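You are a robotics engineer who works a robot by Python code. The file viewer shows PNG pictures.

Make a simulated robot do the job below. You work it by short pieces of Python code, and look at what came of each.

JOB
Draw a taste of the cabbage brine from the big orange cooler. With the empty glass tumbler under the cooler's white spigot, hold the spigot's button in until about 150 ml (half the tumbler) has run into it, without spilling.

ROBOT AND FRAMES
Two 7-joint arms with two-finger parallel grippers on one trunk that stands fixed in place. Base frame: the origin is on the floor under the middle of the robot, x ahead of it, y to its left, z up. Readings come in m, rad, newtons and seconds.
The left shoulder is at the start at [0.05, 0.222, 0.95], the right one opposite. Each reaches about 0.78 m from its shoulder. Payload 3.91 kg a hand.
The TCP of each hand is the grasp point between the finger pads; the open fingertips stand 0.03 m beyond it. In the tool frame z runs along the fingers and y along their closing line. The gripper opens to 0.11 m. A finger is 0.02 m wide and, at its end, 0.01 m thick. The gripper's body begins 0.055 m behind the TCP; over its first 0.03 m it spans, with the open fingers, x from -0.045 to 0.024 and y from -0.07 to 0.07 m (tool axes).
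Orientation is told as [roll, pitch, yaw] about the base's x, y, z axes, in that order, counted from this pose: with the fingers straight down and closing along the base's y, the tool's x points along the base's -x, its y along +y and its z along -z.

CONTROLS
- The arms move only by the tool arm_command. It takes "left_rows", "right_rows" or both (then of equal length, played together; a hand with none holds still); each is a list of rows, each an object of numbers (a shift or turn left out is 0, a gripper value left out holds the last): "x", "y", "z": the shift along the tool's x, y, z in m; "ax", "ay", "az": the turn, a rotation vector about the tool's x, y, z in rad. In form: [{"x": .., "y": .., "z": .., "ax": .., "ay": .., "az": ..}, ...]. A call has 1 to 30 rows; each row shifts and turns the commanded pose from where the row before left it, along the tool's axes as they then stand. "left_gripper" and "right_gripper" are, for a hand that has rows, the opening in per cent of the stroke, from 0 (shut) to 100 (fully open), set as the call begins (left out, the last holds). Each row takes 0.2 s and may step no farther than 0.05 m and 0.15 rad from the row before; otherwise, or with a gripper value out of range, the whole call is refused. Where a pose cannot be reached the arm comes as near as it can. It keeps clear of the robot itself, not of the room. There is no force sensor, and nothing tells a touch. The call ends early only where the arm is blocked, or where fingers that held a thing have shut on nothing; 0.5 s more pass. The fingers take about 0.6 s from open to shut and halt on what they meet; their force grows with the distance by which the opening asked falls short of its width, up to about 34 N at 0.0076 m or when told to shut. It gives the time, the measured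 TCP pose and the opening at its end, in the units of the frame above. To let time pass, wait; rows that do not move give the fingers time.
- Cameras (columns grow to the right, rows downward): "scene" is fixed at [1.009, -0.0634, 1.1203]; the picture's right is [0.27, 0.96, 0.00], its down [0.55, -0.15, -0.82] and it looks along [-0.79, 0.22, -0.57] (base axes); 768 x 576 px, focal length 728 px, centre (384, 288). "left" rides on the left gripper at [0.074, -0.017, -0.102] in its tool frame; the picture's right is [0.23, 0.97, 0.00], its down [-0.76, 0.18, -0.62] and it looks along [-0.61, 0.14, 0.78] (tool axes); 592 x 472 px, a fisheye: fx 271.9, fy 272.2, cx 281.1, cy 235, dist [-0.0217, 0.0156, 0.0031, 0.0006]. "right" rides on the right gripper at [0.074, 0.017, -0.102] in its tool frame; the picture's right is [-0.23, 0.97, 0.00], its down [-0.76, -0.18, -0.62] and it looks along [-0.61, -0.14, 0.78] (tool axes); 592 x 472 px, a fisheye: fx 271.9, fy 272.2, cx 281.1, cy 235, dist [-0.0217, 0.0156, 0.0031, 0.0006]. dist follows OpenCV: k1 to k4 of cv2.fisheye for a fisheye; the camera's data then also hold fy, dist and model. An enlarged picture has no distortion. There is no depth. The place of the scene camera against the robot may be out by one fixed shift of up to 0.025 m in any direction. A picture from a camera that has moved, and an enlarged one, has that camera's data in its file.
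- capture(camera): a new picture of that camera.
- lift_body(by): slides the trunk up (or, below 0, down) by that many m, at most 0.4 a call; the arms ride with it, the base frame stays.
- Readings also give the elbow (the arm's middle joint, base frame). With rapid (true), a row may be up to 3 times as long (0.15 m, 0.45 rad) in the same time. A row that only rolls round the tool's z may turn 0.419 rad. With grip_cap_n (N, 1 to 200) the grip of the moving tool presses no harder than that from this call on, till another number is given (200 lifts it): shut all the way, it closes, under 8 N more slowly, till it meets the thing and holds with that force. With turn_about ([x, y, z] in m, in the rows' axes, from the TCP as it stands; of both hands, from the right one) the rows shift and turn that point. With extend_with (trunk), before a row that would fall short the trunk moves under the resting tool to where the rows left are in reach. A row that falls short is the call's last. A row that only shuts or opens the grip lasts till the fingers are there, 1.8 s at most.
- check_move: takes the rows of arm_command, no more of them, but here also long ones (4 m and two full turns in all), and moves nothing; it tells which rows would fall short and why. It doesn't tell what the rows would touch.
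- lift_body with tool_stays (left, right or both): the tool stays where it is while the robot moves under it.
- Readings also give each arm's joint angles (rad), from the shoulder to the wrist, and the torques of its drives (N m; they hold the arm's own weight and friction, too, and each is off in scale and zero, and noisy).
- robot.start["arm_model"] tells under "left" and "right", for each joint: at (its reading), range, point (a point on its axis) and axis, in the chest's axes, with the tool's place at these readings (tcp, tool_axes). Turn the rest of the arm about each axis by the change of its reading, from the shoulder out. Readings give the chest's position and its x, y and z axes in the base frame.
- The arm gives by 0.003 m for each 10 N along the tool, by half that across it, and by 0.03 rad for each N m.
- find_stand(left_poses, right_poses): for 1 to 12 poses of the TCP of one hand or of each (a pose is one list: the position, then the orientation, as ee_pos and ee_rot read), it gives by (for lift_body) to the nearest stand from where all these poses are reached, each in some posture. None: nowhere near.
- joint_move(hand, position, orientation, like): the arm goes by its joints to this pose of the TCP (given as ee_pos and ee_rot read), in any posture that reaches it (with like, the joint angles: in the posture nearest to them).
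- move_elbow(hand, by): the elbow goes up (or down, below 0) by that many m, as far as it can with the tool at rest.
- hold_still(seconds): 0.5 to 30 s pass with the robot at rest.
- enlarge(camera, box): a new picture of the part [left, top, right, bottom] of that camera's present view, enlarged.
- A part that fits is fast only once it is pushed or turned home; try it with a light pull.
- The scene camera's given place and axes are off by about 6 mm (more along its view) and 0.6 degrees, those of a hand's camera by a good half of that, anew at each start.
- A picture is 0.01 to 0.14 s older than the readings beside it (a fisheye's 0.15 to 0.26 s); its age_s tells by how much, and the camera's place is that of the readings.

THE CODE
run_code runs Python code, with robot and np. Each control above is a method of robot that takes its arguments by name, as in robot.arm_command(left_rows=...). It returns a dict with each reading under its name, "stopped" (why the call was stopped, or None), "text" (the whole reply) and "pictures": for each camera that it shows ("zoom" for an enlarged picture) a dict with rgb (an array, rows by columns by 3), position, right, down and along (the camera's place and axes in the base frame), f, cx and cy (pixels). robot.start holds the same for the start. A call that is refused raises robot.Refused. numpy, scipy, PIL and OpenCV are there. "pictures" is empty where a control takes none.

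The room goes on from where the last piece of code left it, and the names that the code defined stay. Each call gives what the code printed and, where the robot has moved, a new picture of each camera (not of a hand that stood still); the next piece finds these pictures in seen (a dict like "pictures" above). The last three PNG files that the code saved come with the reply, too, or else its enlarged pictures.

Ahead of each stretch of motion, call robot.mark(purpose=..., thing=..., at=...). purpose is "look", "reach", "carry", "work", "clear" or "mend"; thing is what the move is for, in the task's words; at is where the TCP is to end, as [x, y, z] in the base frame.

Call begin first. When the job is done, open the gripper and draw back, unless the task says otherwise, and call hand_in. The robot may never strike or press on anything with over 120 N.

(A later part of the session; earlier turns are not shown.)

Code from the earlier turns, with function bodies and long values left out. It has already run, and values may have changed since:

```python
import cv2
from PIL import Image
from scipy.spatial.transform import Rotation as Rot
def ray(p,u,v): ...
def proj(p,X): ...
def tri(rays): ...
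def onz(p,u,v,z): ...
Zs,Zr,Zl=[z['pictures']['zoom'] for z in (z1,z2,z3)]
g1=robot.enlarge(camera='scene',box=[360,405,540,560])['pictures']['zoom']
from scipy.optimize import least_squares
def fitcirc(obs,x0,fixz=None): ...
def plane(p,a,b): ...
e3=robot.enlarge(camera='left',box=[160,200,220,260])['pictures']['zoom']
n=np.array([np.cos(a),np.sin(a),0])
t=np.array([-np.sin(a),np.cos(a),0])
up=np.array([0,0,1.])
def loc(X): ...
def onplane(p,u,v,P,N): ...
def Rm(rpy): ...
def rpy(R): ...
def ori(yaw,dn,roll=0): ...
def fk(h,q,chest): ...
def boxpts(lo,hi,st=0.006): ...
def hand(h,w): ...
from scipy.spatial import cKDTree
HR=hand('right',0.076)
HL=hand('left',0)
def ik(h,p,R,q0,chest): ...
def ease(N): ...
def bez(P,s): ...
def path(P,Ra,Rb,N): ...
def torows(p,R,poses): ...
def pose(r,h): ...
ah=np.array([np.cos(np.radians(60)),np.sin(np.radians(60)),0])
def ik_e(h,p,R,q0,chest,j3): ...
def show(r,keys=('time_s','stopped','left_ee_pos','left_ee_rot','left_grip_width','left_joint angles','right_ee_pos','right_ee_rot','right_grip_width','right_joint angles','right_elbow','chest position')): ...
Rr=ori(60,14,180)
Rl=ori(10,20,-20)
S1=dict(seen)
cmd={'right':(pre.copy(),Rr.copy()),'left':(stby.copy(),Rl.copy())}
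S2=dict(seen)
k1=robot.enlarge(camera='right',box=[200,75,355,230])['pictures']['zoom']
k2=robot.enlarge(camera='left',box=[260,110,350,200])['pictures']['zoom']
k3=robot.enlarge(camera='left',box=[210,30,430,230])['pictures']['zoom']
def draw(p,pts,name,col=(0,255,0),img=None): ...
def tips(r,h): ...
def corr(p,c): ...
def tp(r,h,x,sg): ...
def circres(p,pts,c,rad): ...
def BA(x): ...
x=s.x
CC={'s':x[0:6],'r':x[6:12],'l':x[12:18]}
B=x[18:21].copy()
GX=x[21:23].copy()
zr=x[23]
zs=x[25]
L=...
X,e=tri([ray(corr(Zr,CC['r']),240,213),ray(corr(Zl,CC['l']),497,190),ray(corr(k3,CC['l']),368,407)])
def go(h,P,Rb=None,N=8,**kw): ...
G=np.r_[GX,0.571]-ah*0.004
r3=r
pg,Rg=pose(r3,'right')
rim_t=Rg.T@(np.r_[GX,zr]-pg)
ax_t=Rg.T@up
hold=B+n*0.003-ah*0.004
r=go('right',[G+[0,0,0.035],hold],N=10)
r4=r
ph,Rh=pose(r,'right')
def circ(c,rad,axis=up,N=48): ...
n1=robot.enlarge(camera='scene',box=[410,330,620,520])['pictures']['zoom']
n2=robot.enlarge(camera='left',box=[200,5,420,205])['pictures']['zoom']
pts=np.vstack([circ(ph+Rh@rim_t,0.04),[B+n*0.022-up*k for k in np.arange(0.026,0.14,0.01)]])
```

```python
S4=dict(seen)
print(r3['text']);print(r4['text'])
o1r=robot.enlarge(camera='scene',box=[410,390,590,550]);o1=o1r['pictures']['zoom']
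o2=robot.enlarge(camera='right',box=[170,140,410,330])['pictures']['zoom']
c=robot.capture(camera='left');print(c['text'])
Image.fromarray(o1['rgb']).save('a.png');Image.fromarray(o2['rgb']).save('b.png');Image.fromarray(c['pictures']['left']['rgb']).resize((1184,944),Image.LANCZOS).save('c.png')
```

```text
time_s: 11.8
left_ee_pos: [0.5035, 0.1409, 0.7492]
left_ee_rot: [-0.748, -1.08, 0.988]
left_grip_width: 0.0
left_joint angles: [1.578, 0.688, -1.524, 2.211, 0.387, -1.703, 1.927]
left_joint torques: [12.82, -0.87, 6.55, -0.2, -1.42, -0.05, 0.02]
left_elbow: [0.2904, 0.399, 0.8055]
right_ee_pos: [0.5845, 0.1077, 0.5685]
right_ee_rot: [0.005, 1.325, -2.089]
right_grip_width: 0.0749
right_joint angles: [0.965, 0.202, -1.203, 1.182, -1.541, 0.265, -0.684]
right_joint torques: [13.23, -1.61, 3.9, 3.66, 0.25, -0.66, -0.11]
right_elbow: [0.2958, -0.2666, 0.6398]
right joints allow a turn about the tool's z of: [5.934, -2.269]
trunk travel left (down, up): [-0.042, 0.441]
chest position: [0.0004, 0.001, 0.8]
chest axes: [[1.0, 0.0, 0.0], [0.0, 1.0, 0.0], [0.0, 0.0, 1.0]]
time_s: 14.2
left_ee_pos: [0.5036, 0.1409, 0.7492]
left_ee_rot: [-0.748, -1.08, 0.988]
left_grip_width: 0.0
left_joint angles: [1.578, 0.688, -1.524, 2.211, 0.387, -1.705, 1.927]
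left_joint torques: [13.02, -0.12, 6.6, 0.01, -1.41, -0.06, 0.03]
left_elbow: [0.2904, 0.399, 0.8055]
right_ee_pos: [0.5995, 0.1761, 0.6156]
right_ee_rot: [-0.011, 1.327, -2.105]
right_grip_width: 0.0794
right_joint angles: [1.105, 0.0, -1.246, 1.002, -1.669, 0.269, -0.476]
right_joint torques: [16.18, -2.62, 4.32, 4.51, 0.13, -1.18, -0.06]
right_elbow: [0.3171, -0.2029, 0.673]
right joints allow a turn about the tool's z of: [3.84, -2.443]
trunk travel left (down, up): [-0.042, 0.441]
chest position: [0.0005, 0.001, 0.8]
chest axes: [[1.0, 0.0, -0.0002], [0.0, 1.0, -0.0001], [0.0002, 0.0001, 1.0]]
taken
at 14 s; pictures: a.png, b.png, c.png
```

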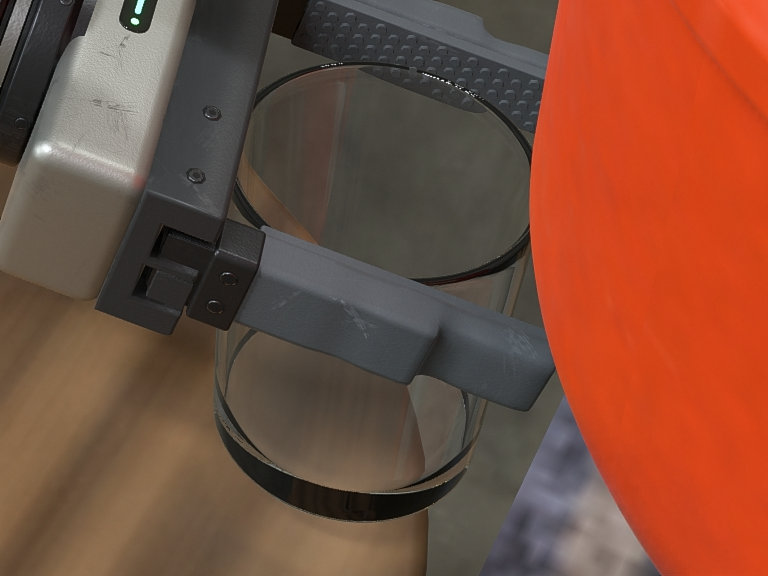

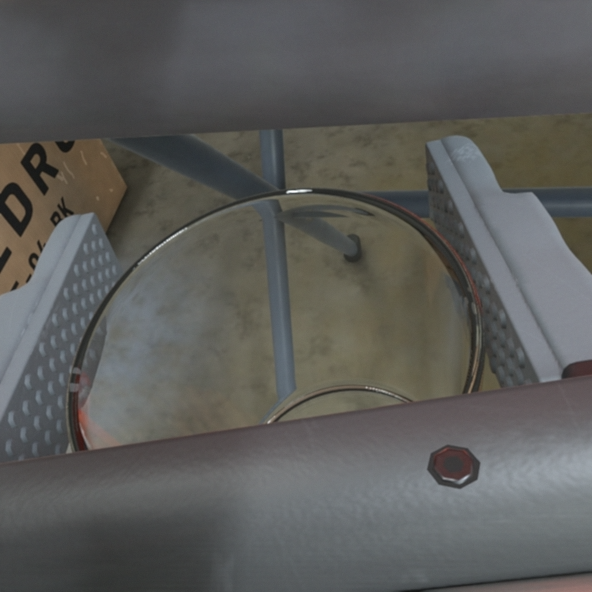

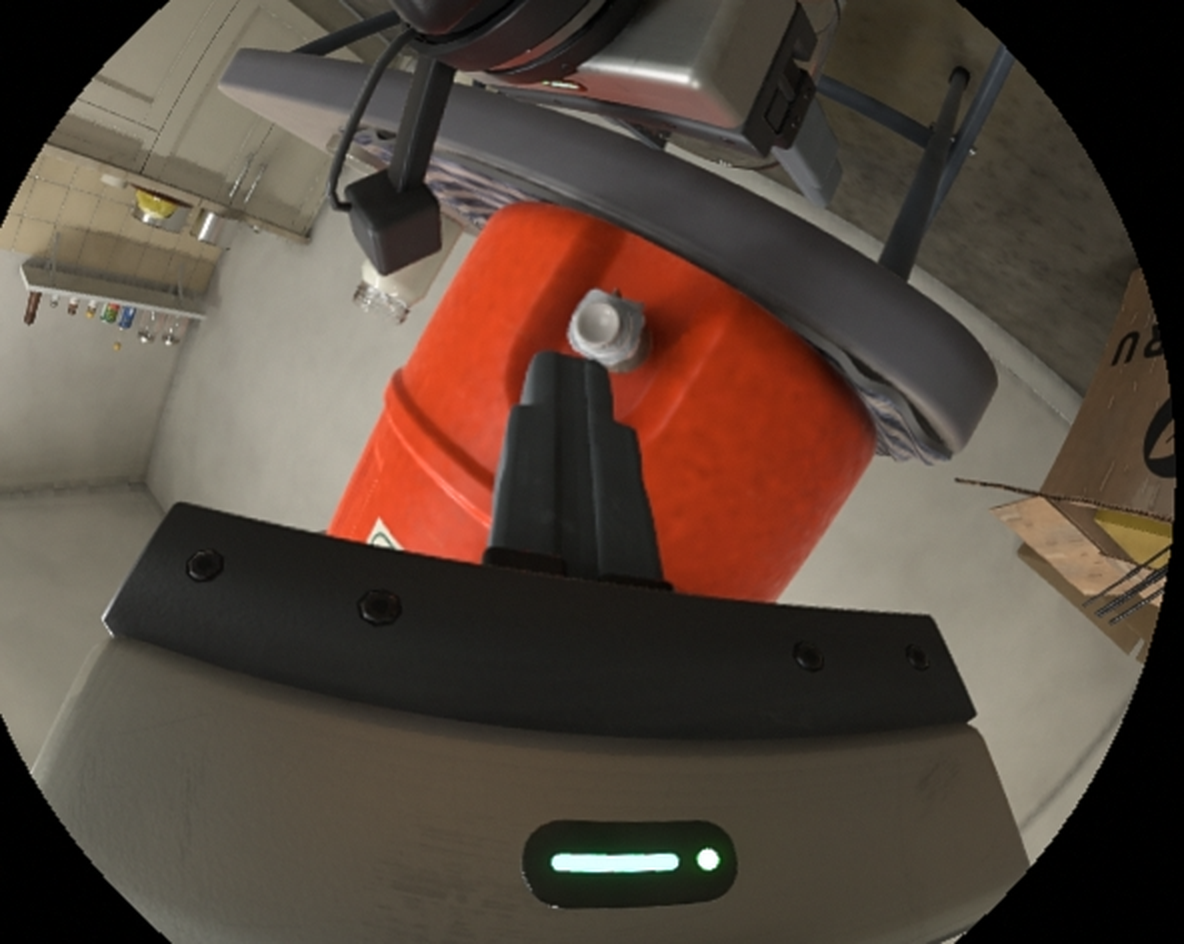

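```python
def fit2(obs,x0,rad):
    def f(y):
        res=[]
        for k,p,pts,dz,rr_ in obs: res+=circres(corr(p,CC[k]),pts,y+[0,0,dz],rr_)
        return res
    s=least_squares(f,x0,x_scale=0.001);return s.x,np.round(s.fun,4)
ob=[('s',o1,[(255,100),(300,70),(360,61),(430,73),(490,103),(528,150),(520,252),(480,276),(430,285),(245,215)],0,0.0398),
('r',o2,[(70,440),(72,370),(110,290),(170,235),(240,200),(310,188),(380,198),(440,235),(478,300),(483,370)],0,0.0398),
('l',n2,[(330,311),(380,323),(420,321),(441,310)],0,0.0398)]
print(fit2(ob,[0.6,0.17,0.62],0))
print(fit2([('s',o1,[(215,425),(240,470),(300,510),(360,521),(420,510),(460,478)],0.001,0.0351)],[0.59,0.16,0.53],0))
print(fit2(ob+[('s',o1,[(215,425),(240,470),(300,510),(360,521),(420,510),(460,478)],-0.088,0.0351)],[0.59,0.16,0.62],0))
```

```text
(array([0.5917, 0.1614, 0.6198]), array([ 0.0011,  0.0006,  0.0012,  0.0019,  0.0018,  0.0023,  0.0002,
        0.0009,  0.0021,  0.0013, -0.0003, -0.0007, -0.001 , -0.001 ,
       -0.0015, -0.0017, -0.0016, -0.0004,  0.0017,  0.0032, -0.0017,
        0.0018,  0.0028,  0.0017]))
(array([0.5976, 0.1546, 0.5367]), array([-0.    , -0.    ,  0.0001,  0.0001, -0.0002,  0.0001]))
(array([0.5921, 0.1602, 0.6199]), array([ 0.0014,  0.0005,  0.0008,  0.0011,  0.0008,  0.0012, -0.0002,
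        0.001 ,  0.0024,  0.0024, -0.0009, -0.0015, -0.0019, -0.0018,
       -0.0021, -0.0021, -0.0017, -0.    ,  0.0026,  0.0044, -0.0017,
        0.0014,  0.0018,  0.0004, -0.0035, -0.0036, -0.0029, -0.0021,
       -0.0013,  0.0004]))
at 14 s; pictures: none, as the robot has not moved
```

```python
dn=hold+np.array([-0.006,-0.05,-0.0115])
robot.mark(purpose='mend',thing='glass tumbler',at=dn.tolist())
r=go('right',[np.r_[dn[:2],hold[2]+0.002],dn],N=9);show(r);print(r['right_joint torques']);r5=r
p1=robot.enlarge(camera='scene',box=[360,405,540,560])['pictures']['zoom']
p2=robot.enlarge(camera='right',box=[170,140,410,330])['pictures']['zoom']
```

```text
right t 16.4 stopped None err [0.0007 0.0004 0.0013] rot [ 0.0085  0.0072 -0.0029]
time_s 16.4
stopped None
left_ee_pos [0.5033, 0.1408, 0.7495]
left_ee_rot [-0.749, -1.08, 0.987]
left_grip_width 0.0
left_joint angles [1.578, 0.688, -1.524, 2.211, 0.386, -1.703, 1.927]
right_ee_pos [0.5928, 0.1253, 0.6068]
right_ee_rot [-0.044, 1.33, -2.14]
right_grip_width 0.0794
right_joint angles [1.059, 0.166, -1.234, 1.171, -1.639, 0.281, -0.492]
right_elbow [0.312, -0.2517, 0.6565]
chest position [0.0002, 0.0009, 0.8001]
[11.6, -1.22, 2.88, 2.37, -0.19, -0.25, -0.44]
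at 16 s; pictures: scene, right, 038_zoom.png, 039_zoom.png
```

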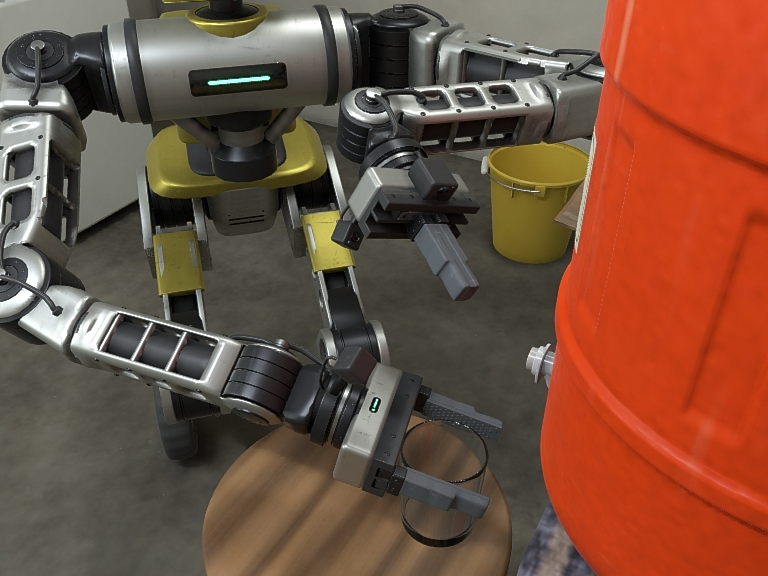

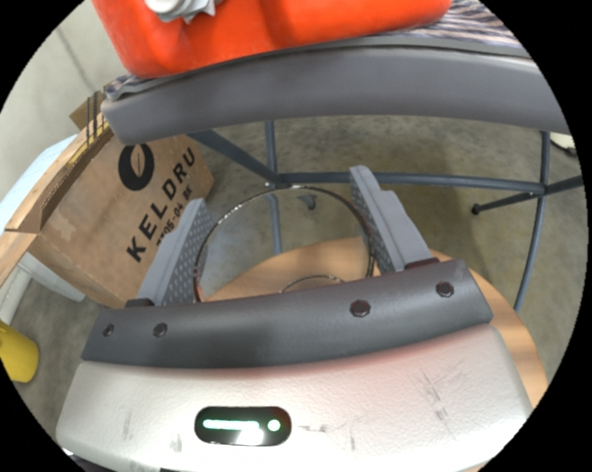

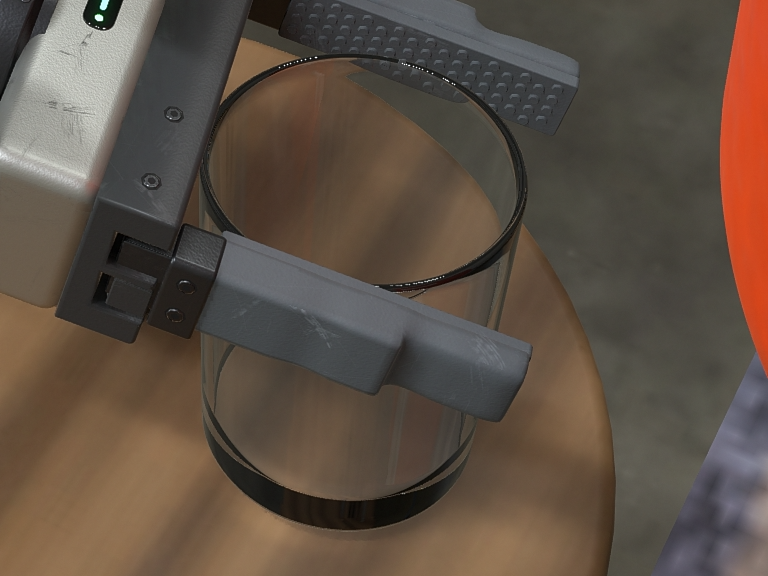

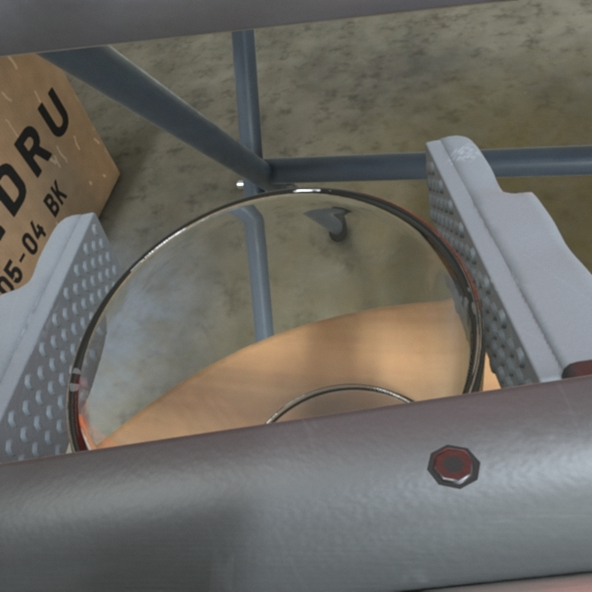

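```python
G2=np.array([0.5845,0.1055,0.569])
robot.mark(purpose='mend',thing='glass tumbler',at=G2.tolist())
r=robot.arm_command(right_rows=[{}],right_gripper=90);print(r['time_s'],r['right_grip_width'],r['stopped'])
if r['right_grip_width']>0.092:
    r=go('right',[np.r_[G2[:2],0.595],G2],N=6)
show(r);r6=r
p1=robot.enlarge(camera='scene',box=[360,405,540,560])['pictures']['zoom']
p2=robot.enlarge(camera='right',box=[140,80,400,320])['pictures']['zoom']
```

```text
16.9 0.0994 None
right t 18.4 stopped None err [ 0.0009  0.0002 -0.001 ] rot [-0.0025  0.0026  0.0003]
time_s 18.4
stopped None
left_ee_pos [0.5035, 0.1409, 0.7492]
left_ee_rot [-0.746, -1.08, 0.985]
left_grip_width 0.0
left_joint angles [1.578, 0.688, -1.524, 2.211, 0.387, -1.703, 1.927]
right_ee_pos [0.5854, 0.1057, 0.568]
right_ee_rot [-0.004, 1.323, -2.098]
right_grip_width 0.0994
right_joint angles [0.96, 0.201, -1.196, 1.176, -1.527, 0.272, -0.705]
right_elbow [0.2934, -0.2654, 0.6372]
chest position [0.0004, 0.001, 0.8]
at 18 s; pictures: scene, right, 043_zoom.png, 044_zoom.png
```

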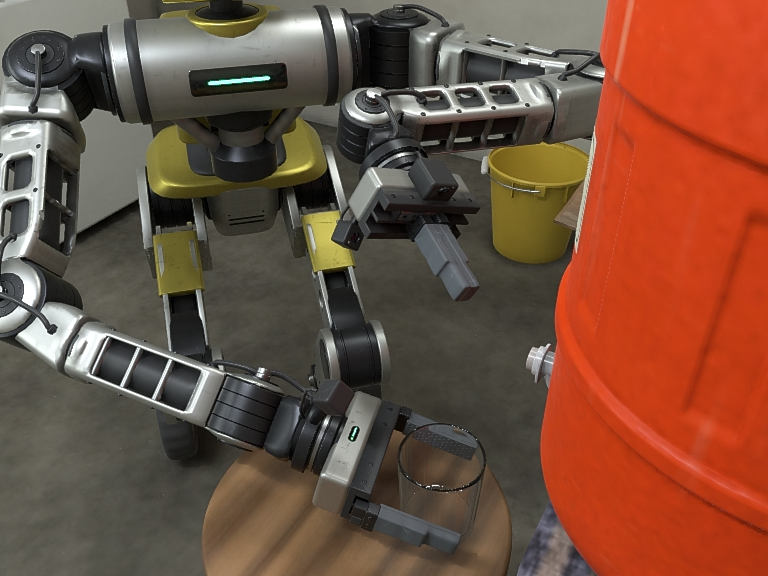

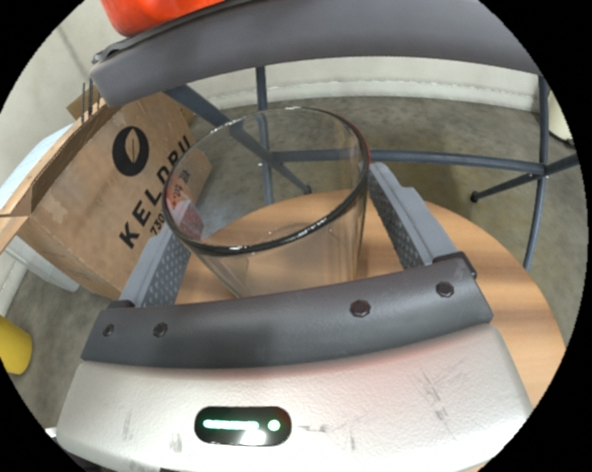

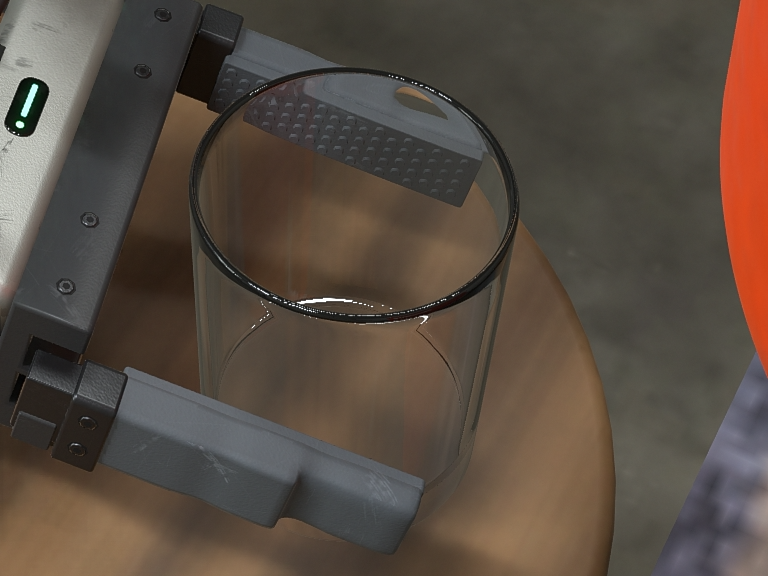

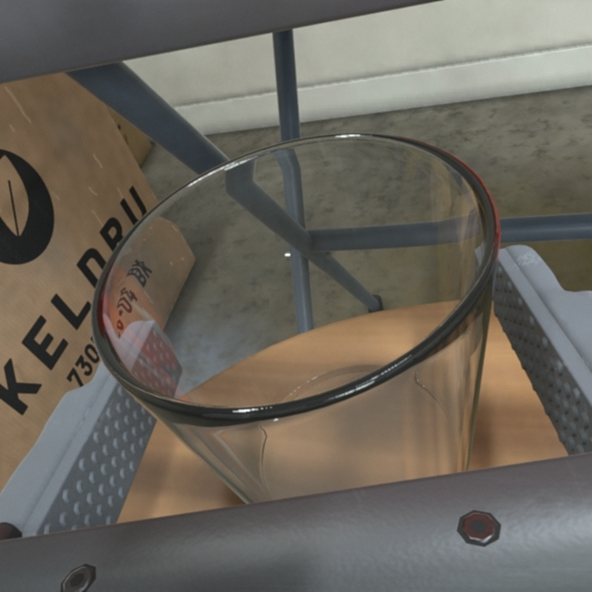

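```python
robot.mark(purpose='mend',thing='glass tumbler',at=G2.tolist())
r=robot.arm_command(right_rows=[{}],right_gripper=0,grip_cap_n=200);print(r['time_s'],r['right_grip_width'],r['stopped']);r7=r
lift=G2+[0.002,0.012,0.033]
robot.mark(purpose='carry',thing='glass tumbler',at=lift.tolist())
r=go('right',[G2+[0,0,0.028],lift],N=7);show(r);r8=r
p1=robot.enlarge(camera='scene',box=[380,375,560,530])['pictures']['zoom']
p2=robot.enlarge(camera='right',box=[140,80,400,320])['pictures']['zoom']
```

```text
19.4 0.0755 None
right t 21.1 stopped None err [ 0.0002 -0.0001 -0.0013] rot [-0.0015  0.0043  0.    ]
time_s 21.1
stopped None
left_ee_pos [0.5036, 0.1409, 0.7491]
left_ee_rot [-0.746, -1.08, 0.985]
left_grip_width 0.0
left_joint angles [1.58, 0.688, -1.522, 2.21, 0.389, -1.705, 1.927]
right_ee_pos [0.5867, 0.1174, 0.6007]
right_ee_rot [-0.012, 1.323, -2.106]
right_grip_width 0.0755
right_joint angles [1.07, 0.206, -1.285, 1.218, -1.672, 0.25, -0.428]
right_elbow [0.3119, -0.2657, 0.6605]
chest position [-0.0, 0.0, 0.7998]
at 21 s; pictures: scene, right, 048_zoom.png, 049_zoom.png
```

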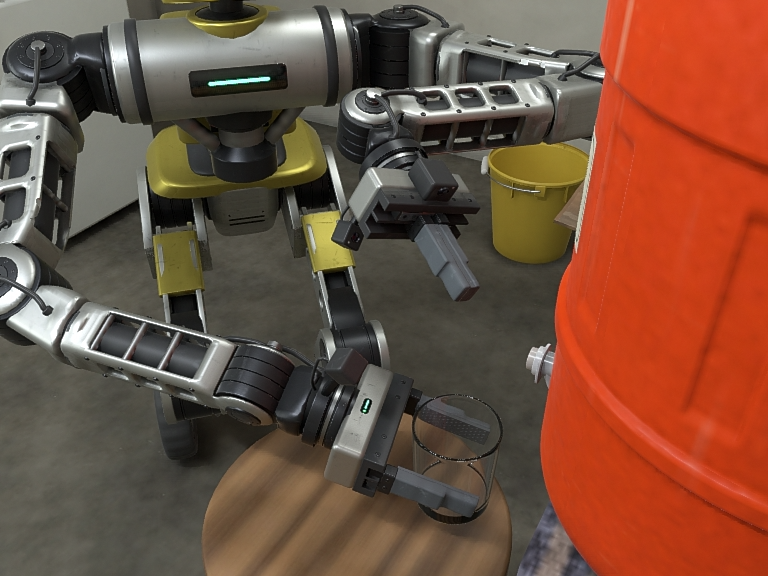

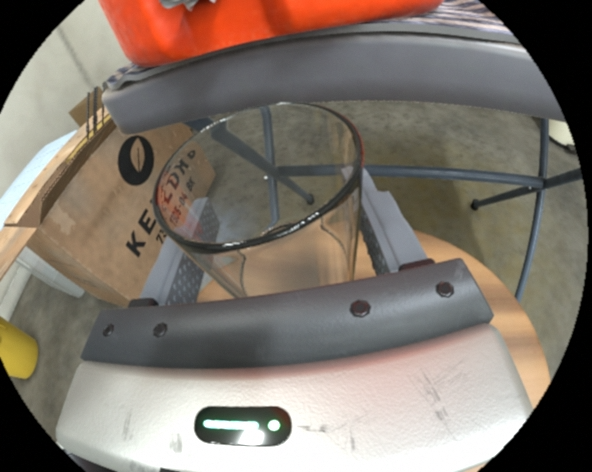

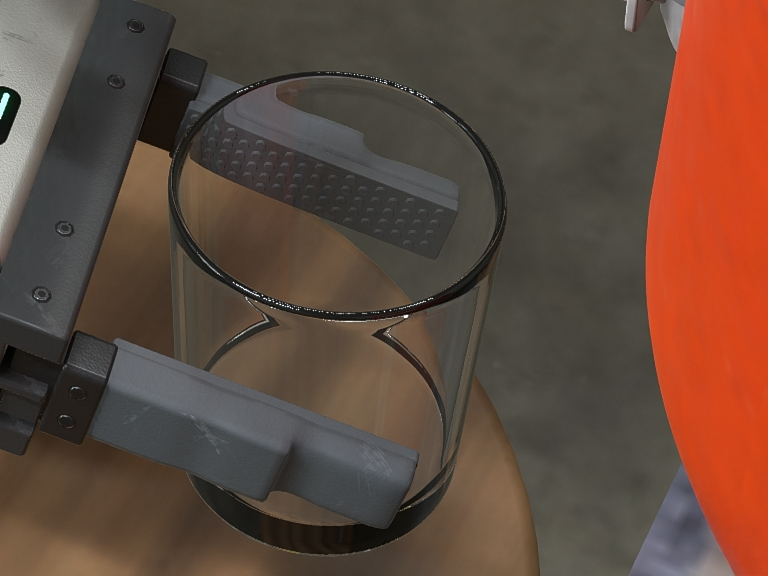

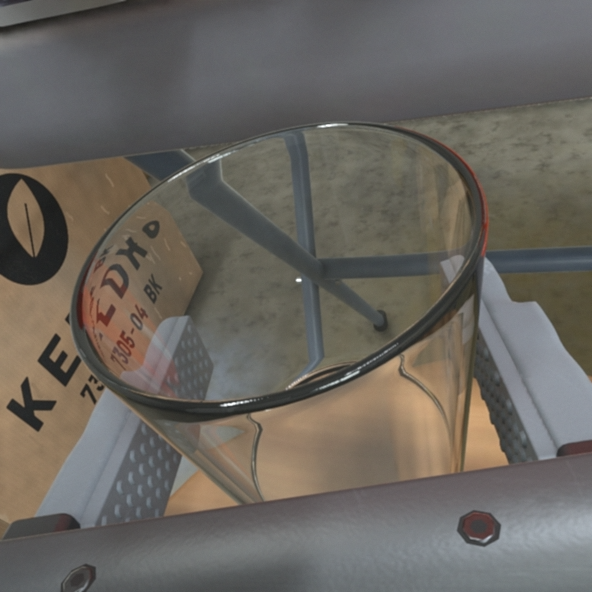

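```python
S8=dict(seen)
ob=[('s',p1,[(168,195),(185,135),(250,84),(330,71),(410,86),(480,140),(508,210),(485,270),(420,311),(350,321),(280,309),(205,268)],0,0.0398),
('r',p2,[(71,320),(100,240),(170,178),(250,139),(340,121),(420,135),(475,175),(489,225),(465,295),(400,358),(300,402),(200,421),(120,400)],0,0.0398)]
c8,e=fit2(ob,[0.59,0.12,0.64],0);print(c8,e)
print(fit2([('s',p1,[(195,492),(250,540),(320,555),(385,543),(440,500)],0.001,0.0351)],[0.59,0.12,0.55],0))
p8,R8=pose(r8,'right');rim_t=R8.T@(c8-p8);print(rim_t,c8-p8)
L=[('bottom edge',S4['right'],(200,165),(500,167)),('top edge',S4['right'],(200,98),(450,86)),('cooler btm',S4['right'],(230,89),(320,80)),('bottom edge',p2,(0,169),(592,96)),('cooler btm',S8['right'],(215,50),(280,36))]
for k,p,u1,u2 in L:
    q=corr(p,CC['r']);nn,c=plane(q,u1,u2);h=np.cross(nn,up)
    zz=[ (c-nn@np.r_[(B+n*s_)[:2],0])/nn[2] for s_ in (0.025,0.035,0.045,0.055)]
    print(k,'dir',(np.degrees(np.arctan2(h[1],h[0]))%180-90).round(1),np.round(zz,4))
for u1,u2 in [((215,39),(390,290)),((253,30),(312,249))]:
    X,e=tri([ray(corr(S4['right'],CC['r']),*u1),ray(corr(k2,CC['l']),*u2)]);print('nozzle tip',loc(X),e)
Image.fromarray(S4['right']['rgb'][:200,90:390]).resize((1200,800),Image.LANCZOS).save('a.png')
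```

```text
[0.5887 0.1216 0.6433] [-0.0003  0.0001  0.      0.0004  0.0005  0.0017  0.0008 -0.0002 -0.0003
 -0.0002 -0.     -0.0005  0.0001 -0.0004 -0.0004 -0.0006 -0.0007  0.0002
  0.0007  0.001   0.0006  0.0005  0.0007 -0.0001 -0.0001]
(array([0.5861, 0.1202, 0.55  ]), array([ 0.0001, -0.0003,  0.0001,  0.0002, -0.0001]))
[ 0.0424 -0.0005 -0.0059] [0.002  0.0042 0.0426]
bottom edge dir 43.8 [0.6393 0.6314 0.6236 0.6157]
top edge dir 41.2 [0.6748 0.6708 0.6667 0.6627]
cooler btm dir 38.6 [0.676 0.672 0.668 0.664]
bottom edge dir 44.2 [0.6278 0.6228 0.6179 0.613 ]
cooler btm dir 41.8 [0.6696 0.6676 0.6656 0.6636]
nozzle tip [ 0.0205  0.0063 -0.0184] [array([-0.0001, -0.0001, -0.0014]), array([0.0001, 0.0001, 0.0014])]
nozzle tip [ 0.0209 -0.0073 -0.0184] [array([-0.0001, -0.0001, -0.001 ]), array([0.0001, 0.0001, 0.001 ])]
at 21 s; pictures: a.png
```

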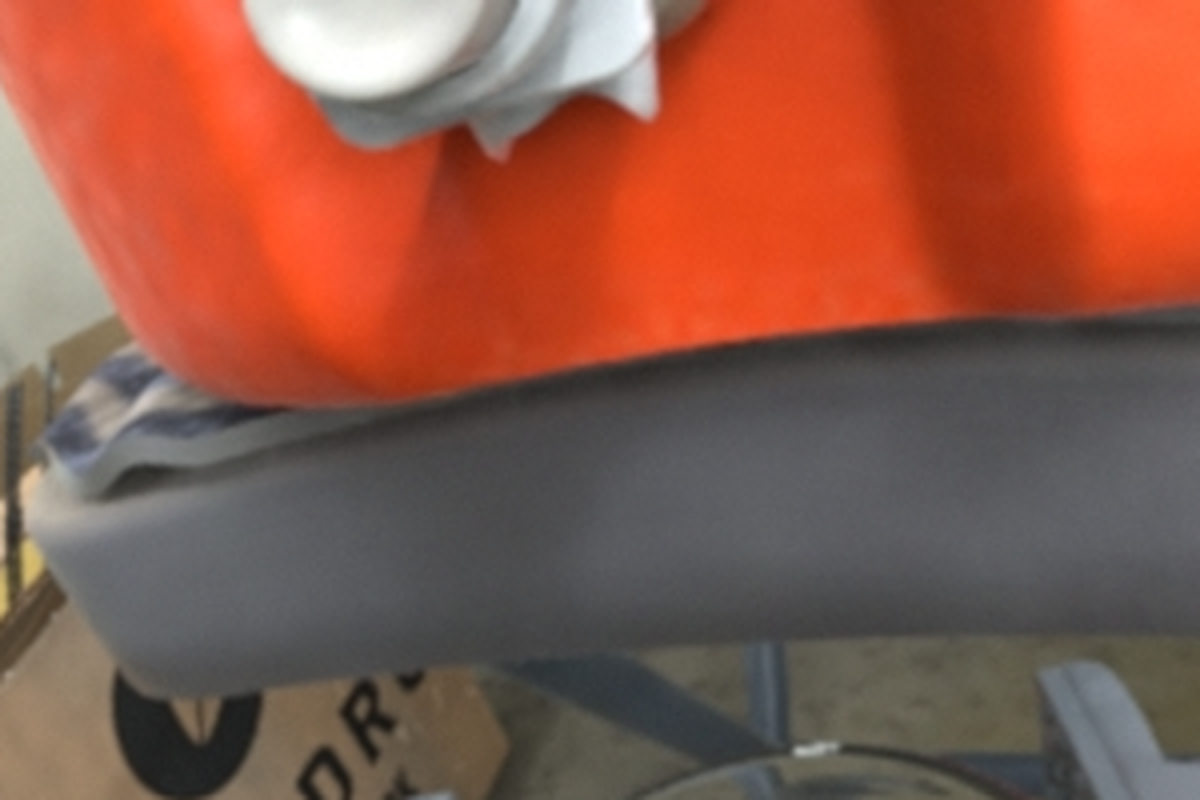

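```python
tipL=np.array([-0.009,0.009,0.029]);print(Rl.T@n)
hold=B+n*0.0035-(c8-p8);hold[2]=0.648-0.0426+0.001
def pressp(d): return B+n*d-Rl@tipL
PR=HR@Rr.T+hold;T=cKDTree(PR)
for d in (-0.02,0,0.01):
    PL=HL@Rl.T+pressp(d);dd,ii=T.query(PL);print(d,dd.min(),HL[dd.argmin()],HR[ii[dd.argmin()]])
N=9
pr=path([cmd['right'][0],hold],Rr,Rr,N);pl=path([cmd['left'][0],pressp(-0.04),pressp(-0.015)],Rl,Rl,N)
print(min(cKDTree(HR@b1.T+a1).query(HL@b2.T+a2)[0].min() for (a1,b1),(a2,b2) in zip(pr,pl)))
robot.mark(purpose='carry',thing='glass tumbler',at=hold.tolist())
r=robot.arm_command(right_rows=torows(*cmd['right'],pr),left_rows=torows(*cmd['left'],pl));show(r);r9=r
cmd['right']=pr[-1];cmd['left']=pl[-1]
ph,Rh=pose(r,'right');print('rim centre',ph+Rh@rim_t,loc(ph+Rh@rim_t))
pl_,Rl_=pose(r,'left');print('tip',loc(pl_+Rl_@tipL))
n1=robot.enlarge(camera='scene',box=[420,320,640,520])['pictures']['zoom']
n2=robot.enlarge(camera='scene',box=[470,310,590,400])['pictures']['zoom']
n3=robot.enlarge(camera='left',box=[240,115,360,235])['pictures']['zoom']
pts=np.vstack([circ(ph+Rh@rim_t,0.04),[B+n*0.021-up*k for k in np.arange(0.02,0.15,0.01)]])
draw(corr(n1,CC['s']),pts,'a.png')
pts=[B,pl_+Rl_@tipL]
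draw(corr(n2,CC['s']),pts,'b.png');draw(corr(n3,CC['l']),pts,'c.png');
```

```text
[-0.4586  0.4358  0.7744]
-0.02 0.009503046731474455 [ 0.01   -0.014  -0.0004] [ 0.0936 -0.005  -0.09  ]
0 0.008967969696776538 [ 0.024  -0.0639 -0.055 ] [ 0.1   -0.005 -0.135]
0.01 0.004185637623347363 [ 0.024 -0.07  -0.055] [ 0.1   -0.005 -0.135]
0.012090991518222951
time_s 23.3
stopped None
left_ee_pos [0.561, 0.148, 0.7192]
left_ee_rot [-0.746, -1.08, 0.985]
left_grip_width 0.0
left_joint angles [1.524, 0.672, -1.567, 1.993, 0.309, -1.497, 1.901]
right_ee_pos [0.5983, 0.1751, 0.6056]
right_ee_rot [-0.014, 1.323, -2.109]
right_grip_width 0.0755
right_joint angles [1.1, 0.002, -1.267, 0.988, -1.609, 0.253, -0.529]
right_elbow [0.3159, -0.2046, 0.6712]
chest position [-0.0, -0.0001, 0.8002]
rim centre [0.6004 0.1793 0.6482] [ 0.0038  0.0005 -0.0671]
tip [-0.0157 -0.0012 -0.001 ]
at 23 s; pictures: scene, right, left, a.png, b.png, c.png
```

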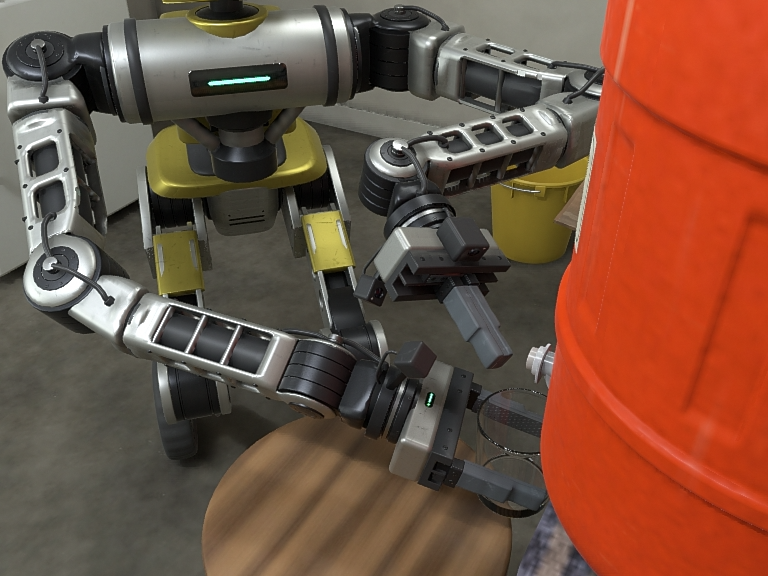

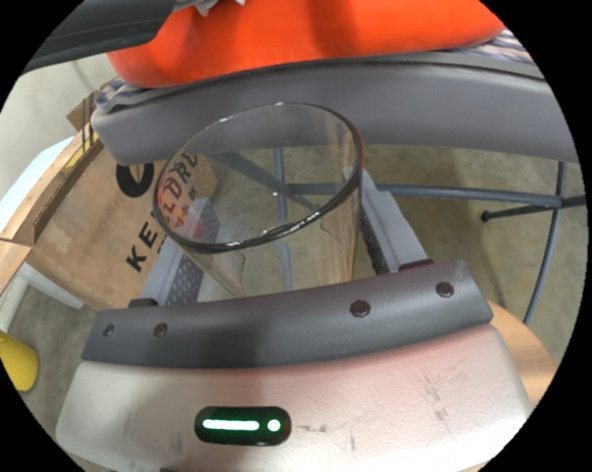

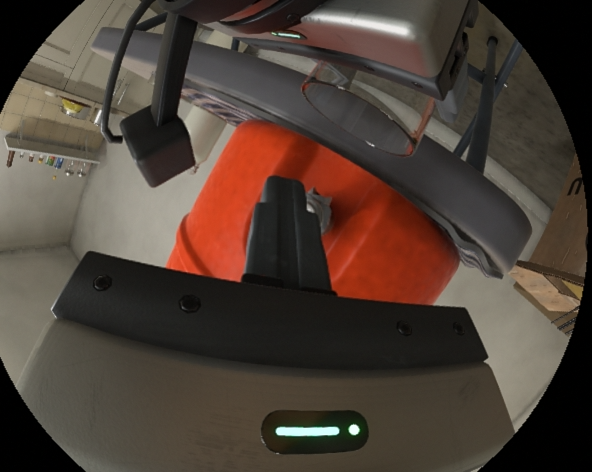

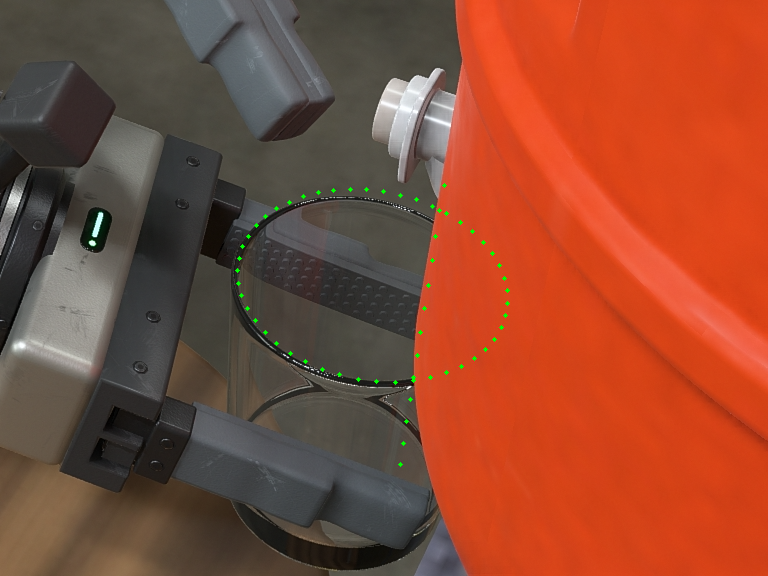

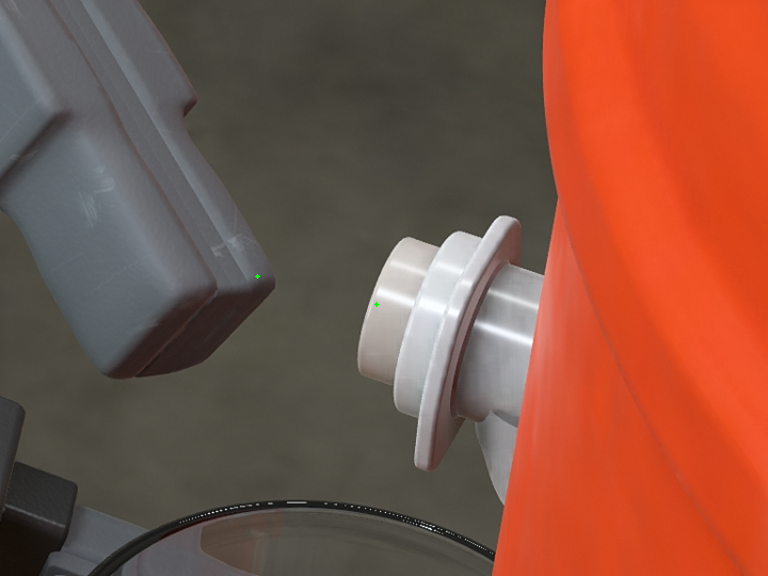

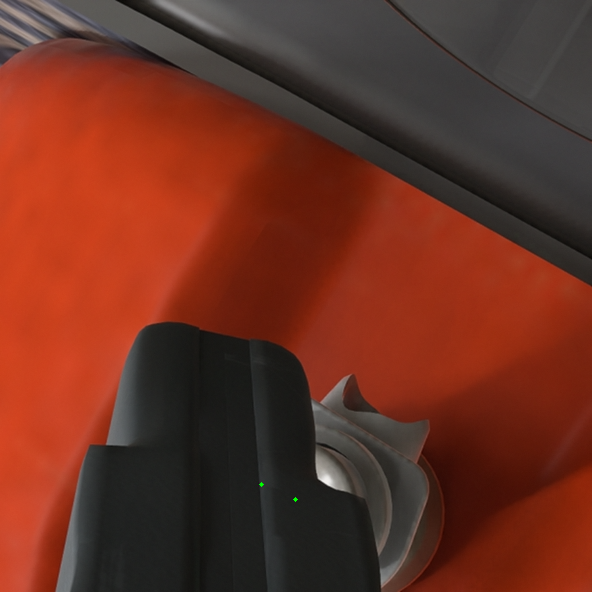

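```python
import time
print({k:v for k,v in o1r.items() if k!='pictures'})
BOX=[440,335,600,525]
t0=time.time();E=robot.enlarge(camera='scene',box=BOX)['pictures']['zoom'];print(time.time()-t0)
E2=robot.enlarge(camera='scene',box=BOX)['pictures']['zoom']
t0=time.time();EL=robot.capture(camera='left');print(time.time()-t0,{k:v for k,v in EL.items() if k!='pictures'});EL=EL['pictures']['left']
ER=robot.capture(camera='right')['pictures']['right']
ob=[('s',n1,[(231,275),(245,230),(290,203),(345,195),(400,204),(430,217),(410,384),(370,386),(310,372),(255,335)],0,0.0398),
('l',EL,[(301,88),(318,80),(360,94),(400,125),(413,150),(395,155),(350,139),(315,111)],0,0.0398),
('r',ER,[(152,203),(175,152),(230,115),(290,102),(340,115),(364,155),(335,207),(280,238),(215,250),(170,235)],0,0.0398)]
RC,e=fit2(ob,[0.6,0.18,0.648],0);print(RC,loc(RC),e)
# inner floor of the glass, from the first close view
for k,p,pts in [('r',k1,[(240,500),(270,540),(330,552),(400,537),(450,495)]),('s',g1,[(225,435),(270,487),(350,502),(430,485),(470,440)])]:
    s_=least_squares(lambda y: circres(corr(p,CC[k]),pts,np.r_[GX,y[0]],0.0345),[0.53],x_scale=0.001);print('floor',s_.x-zs,s_.fun)
def wallmap(p,k,RC):
    q=corr(p,CC[k]);H,W=p['rgb'].shape[:2];u,v=np.meshgrid(np.arange(W),np.arange(H))
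    D=((u-q['cx'])/q['f'])[...,None]*q['right']+((v-q['cy'])/q['f'])[...,None]*q['down']+q['along'];o=q['position']
    def at(z): return o+D*((z-o[2])/D[...,2])[...,None]
    P0=at(RC[2]);inside=np.linalg.norm(P0[...,:2]-RC[:2],axis=-1)<0.034
    dep=np.full((H,W),np.nan)
    for dd in np.arange(0.079,0,-0.0005):
        out=np.linalg.norm(at(RC[2]-dd)[...,:2]-RC[:2],axis=-1)>0.0373-0.048*dd
        dep[out]=dd
    dep[~inside]=np.nan
    a_,b_=proj(q,[B+n*0.012-up*0.02,B+n*0.012-up*0.15])
    dep[u>a_[0]+(v-a_[1])*(b_[0]-a_[0])/(b_[1]-a_[1])]=np.nan
    return dep
dep=wallmap(E,'s',RC);ok=~np.isnan(dep);bi=(dep[ok]*1000/2).astype(int);cnt=np.bincount(bi)
bl=lambda im: cv2.GaussianBlur(im.astype(np.float32),(0,0),2)
Eb=bl(E['rgb'])
def prof(im):
    d=np.abs(bl(im)-Eb).max(-1)[ok];return np.bincount(bi,d)/np.maximum(cnt,1)
print(cnt,prof(E2['rgb']).round(1))
def vol(depth):
    h=0.079-depth;return 1e6*np.pi*(0.0335**2*h+0.0335*0.048*h*h+0.048**2*h**3/3)
im=E['rgb'].copy();im[ok&((np.nan_to_num(dep)*1000).round(1)%10==0)]=(0,255,0);Image.fromarray(im).save('a.png')
```

```text
{'stopped': None, 'text': '3.60 times; it has an f, cx and cy of its own', '3.60 times; it has an f, cx and cy of its own': ''}
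0.8308415412902832
0.3106682300567627 {'stopped': None, 'text': 'taken', 'taken': ''}
[0.6009 0.1765 0.6477] [ 0.0023 -0.0019 -0.0676] [ 0.0002 -0.0008  0.0001  0.0006  0.0009  0.0012 -0.0001 -0.0002 -0.0002
 -0.0002 -0.0003 -0.0009 -0.0011 -0.0004  0.0009  0.0002 -0.0036 -0.0016
 -0.0002 -0.      0.0005  0.0007  0.002   0.0021  0.0009  0.0007  0.0003
  0.0005]
floor [0.0124] [ 0.0022 -0.     -0.0001 -0.0004  0.0007]
floor [0.0111] [-0.0008 -0.0015  0.0007  0.0005  0.0014]
[  0 275 725 779 805 808 805 803 798 794 780 769 760 747 731 729 713 701
 688 678 648 638 631 610 588 569 553 542 504 485 469 427 406 368 328 188
  74] [0.  0.3 0.3 0.3 0.3 0.3 0.3 0.3 0.3 0.3 0.4 0.3 0.3 0.3 0.4 0.3 0.3 0.3
 0.4 0.3 0.4 0.4 0.3 0.3 0.4 0.3 0.3 0.3 0.3 0.3 0.3 0.3 0.3 0.4 0.3 0.3
 0.3]
at 23 s; pictures: a.png
```

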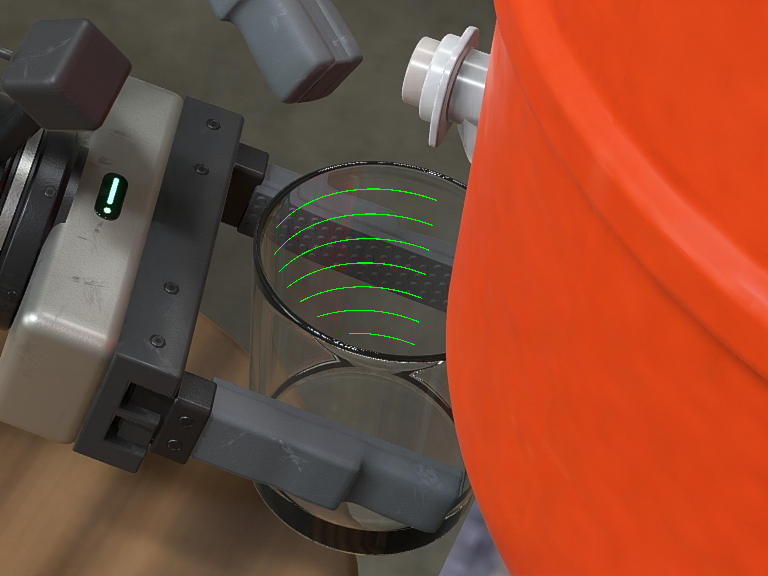

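```python
def level(im):
    pf=prof(im)[2:36];best=(0,None)
    for k in range(4,len(pf)):
        lo,hi=pf[:k],pf[k:];sc=(hi.mean()-lo.mean())*np.sqrt(len(lo)*len(hi)/len(pf))
        if sc>best[0]: best=(sc,k,hi.mean()-lo.mean())
    fl=np.abs(bl(im)-Eb).max(-1)[390:420,330:390].mean()
    if best[1] is None or best[2]<8: return None,0,fl
    return (best[1]+2)*0.002,best[2],fl
def release():
    robot.mark(purpose='clear',thing="spigot's button",at=pressp(-0.012).tolist())
    return go('left',[pressp(-0.012)],N=1)
log=[]
robot.mark(purpose='work',thing="spigot's button",at=pressp(0.009).tolist())
r=go('left',[pressp(0.009)],N=4);rp=r
t_open=r['time_s']-0.4;tn=r['time_s'];state='pressed'
pl_,Rl_=pose(r,'left');print('tip',loc(pl_+Rl_@tipL),r['left_joint torques'])
while True:
    z=robot.enlarge(camera='scene',box=BOX)['pictures']['zoom'];d_,con,fl=level(z['rgb'])
    v=None if d_ is None else vol(d_);el=tn+0.1-t_open
    log.append((tn,z,d_,v));print(tn,round(el,2),d_,v,round(con,1),round(float(fl),1))
    if r['stopped']: r=release();state='released';break
    if v is not None and v+v/el*1.2>140: r=release();state='released';break
    if el>1.5:
        vv=v if v is not None else 35
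        if fl>12 and vv/el*(el+3.2)<140: break
        r=release();state='released';break
    r=robot.hold_still(seconds=0.5);tn=r['time_s']
print(state,r['time_s'])
Image.fromarray(np.hstack([l[1]['rgb'][:,180:540] for l in log[-4:]])).save('a.png')
```

```text
left t 24.4 stopped None err [-0.0021 -0.0025 -0.0003] rot [-0.0006  0.0068 -0.004 ]
tip [ 0.0056 -0.0004 -0.0005] [15.05, 2.14, 8.02, -2.73, -2.37, -0.33, 0.02]
24.4 0.5 None None 0 66.2
25.5 1.6 0.064 54.029556562594074 80.8 92.2
left t 26.7 stopped None err [-0.0002  0.0014 -0.0014] rot [-0.0011  0.0043  0.0006]
released 26.7
at 27 s; pictures: scene, left, a.png
```

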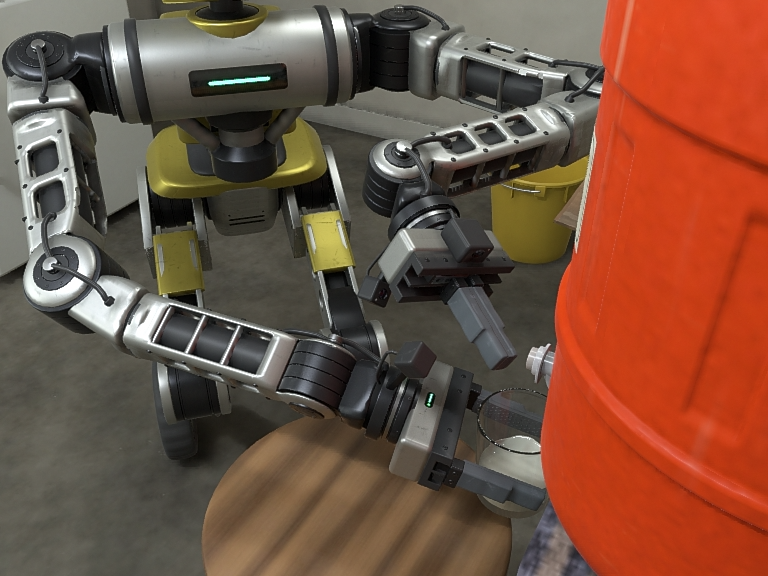

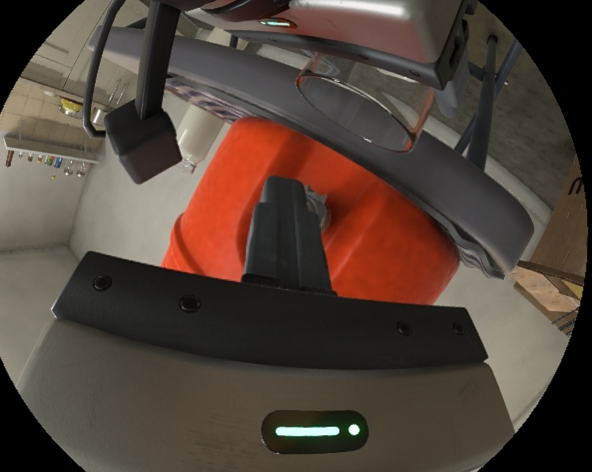

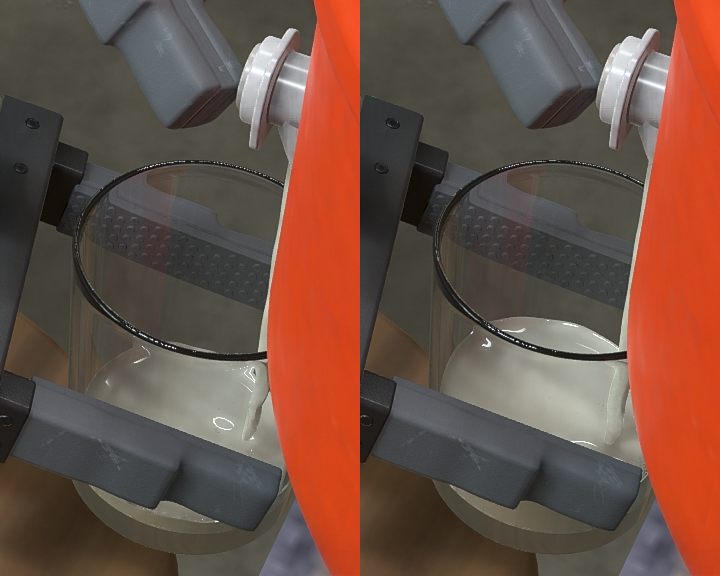

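```python
z=robot.enlarge(camera='scene',box=BOX)['pictures']['zoom'];zA=z
zr_=robot.enlarge(camera='right',box=[140,80,400,320])['pictures']['zoom']
def fine(im):
    d=np.abs(bl(im)-Eb).max(-1)[ok];de=dep[ok];hi=d>40
    cand=np.arange(0.01,0.075,0.0005);err=[np.sum(hi&(de<c))+np.sum(~hi&(de>=c)) for c in cand]
    return cand[int(np.argmin(err))]-0.0005
for im in (log[1][1]['rgb'],z['rgb']): print(level(im),fine(im),vol(fine(im)))
print(prof(z['rgb']).round(0),r['right_grip_width'],r['right_ee_pos'],r['right_joint torques'],r9['right_joint torques'])
d_=fine(z['rgb'])
pts=np.vstack([circ(RC,0.0398),circ(RC-up*d_,0.0373-0.048*d_),circ(RC-up*0.078,0.0336),circ(RC-up*0.089,0.0351)])
draw(corr(z,CC['s']),pts,'a.png');draw(corr(zr_,CC['r']),pts,'b.png');
```

```text
(0.064, np.float64(80.75360892991597), np.float32(92.16941)) 0.06300000000000004 57.71355061649811
(0.058, np.float64(87.74038686031055), np.float32(95.33823)) 0.057500000000000044 78.16064392556991
[  0.   1.   1.   1.   1.   1.   1.   2.   2.   2.   2.   2.   3.   4.
   5.   6.   9.  10.   9.   9.   9.   9.   8.   7.   6.   3.   1.   7.
  43.  71.  90.  94.  95.  98. 102. 107. 111.] 0.0756 [0.5982, 0.175, 0.6054] [15.58, -3.04, 4.68, 4.42, 0.21, -1.26, -0.07] [15.96, -2.72, 4.19, 4.33, 0.19, -1.12, -0.04]
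at 27 s; pictures: a.png, b.png
```

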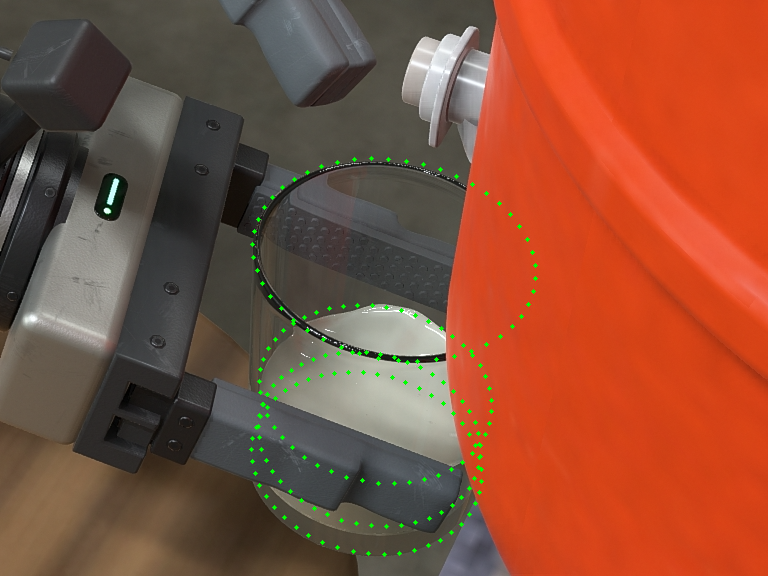

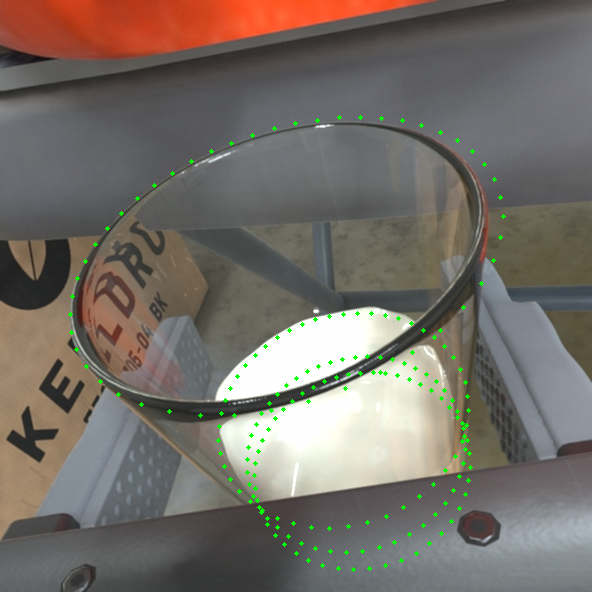

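```python
ps=path([cmd['left'][0],pressp(0.009)],Rl,Rl,4)+[(pressp(0.009),Rl)]*10+[(pressp(-0.005),Rl),(pressp(-0.015),Rl)]
robot.mark(purpose='work',thing="spigot's button",at=pressp(0.009).tolist())
r=robot.arm_command(left_rows=torows(*cmd['left'],ps));cmd['left']=ps[-1];show(r)
r=robot.hold_still(seconds=1.0);print(r['time_s'])
def vol(depth):
    h=0.078-depth;return 1e6*np.pi*(0.0334**2*h+0.0334*0.052*h*h+0.052**2*h**3/3)
z=robot.enlarge(camera='scene',box=BOX)['pictures']['zoom']
zr_=robot.enlarge(camera='right',box=[140,80,400,320])['pictures']['zoom']
d_=fine(z['rgb']);print(d_,vol(d_),vol(0))
pts=np.vstack([circ(RC,0.0398),circ(RC-up*d_,0.0375-0.052*d_)])
draw(corr(z,CC['s']),pts,'a.png');draw(corr(zr_,CC['r']),pts,'b.png');
```

```text
time_s 30.2
stopped None
left_ee_pos [0.5605, 0.15, 0.7192]
left_ee_rot [-0.744, -1.08, 0.986]
left_grip_width 0.0
left_joint angles [1.518, 0.672, -1.564, 1.995, 0.305, -1.499, 1.901]
right_ee_pos [0.5981, 0.1752, 0.6052]
right_ee_rot [-0.013, 1.325, -2.107]
right_grip_width 0.076
right_joint angles [1.1, 0.002, -1.267, 0.988, -1.609, 0.253, -0.529]
right_elbow [0.3151, -0.2036, 0.6694]
chest position [0.0001, 0.0, 0.8001]
31.2
0.03850000000000003 147.12081934403759 307.90152926450605
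at 31 s; pictures: scene, left, a.png, b.png
```

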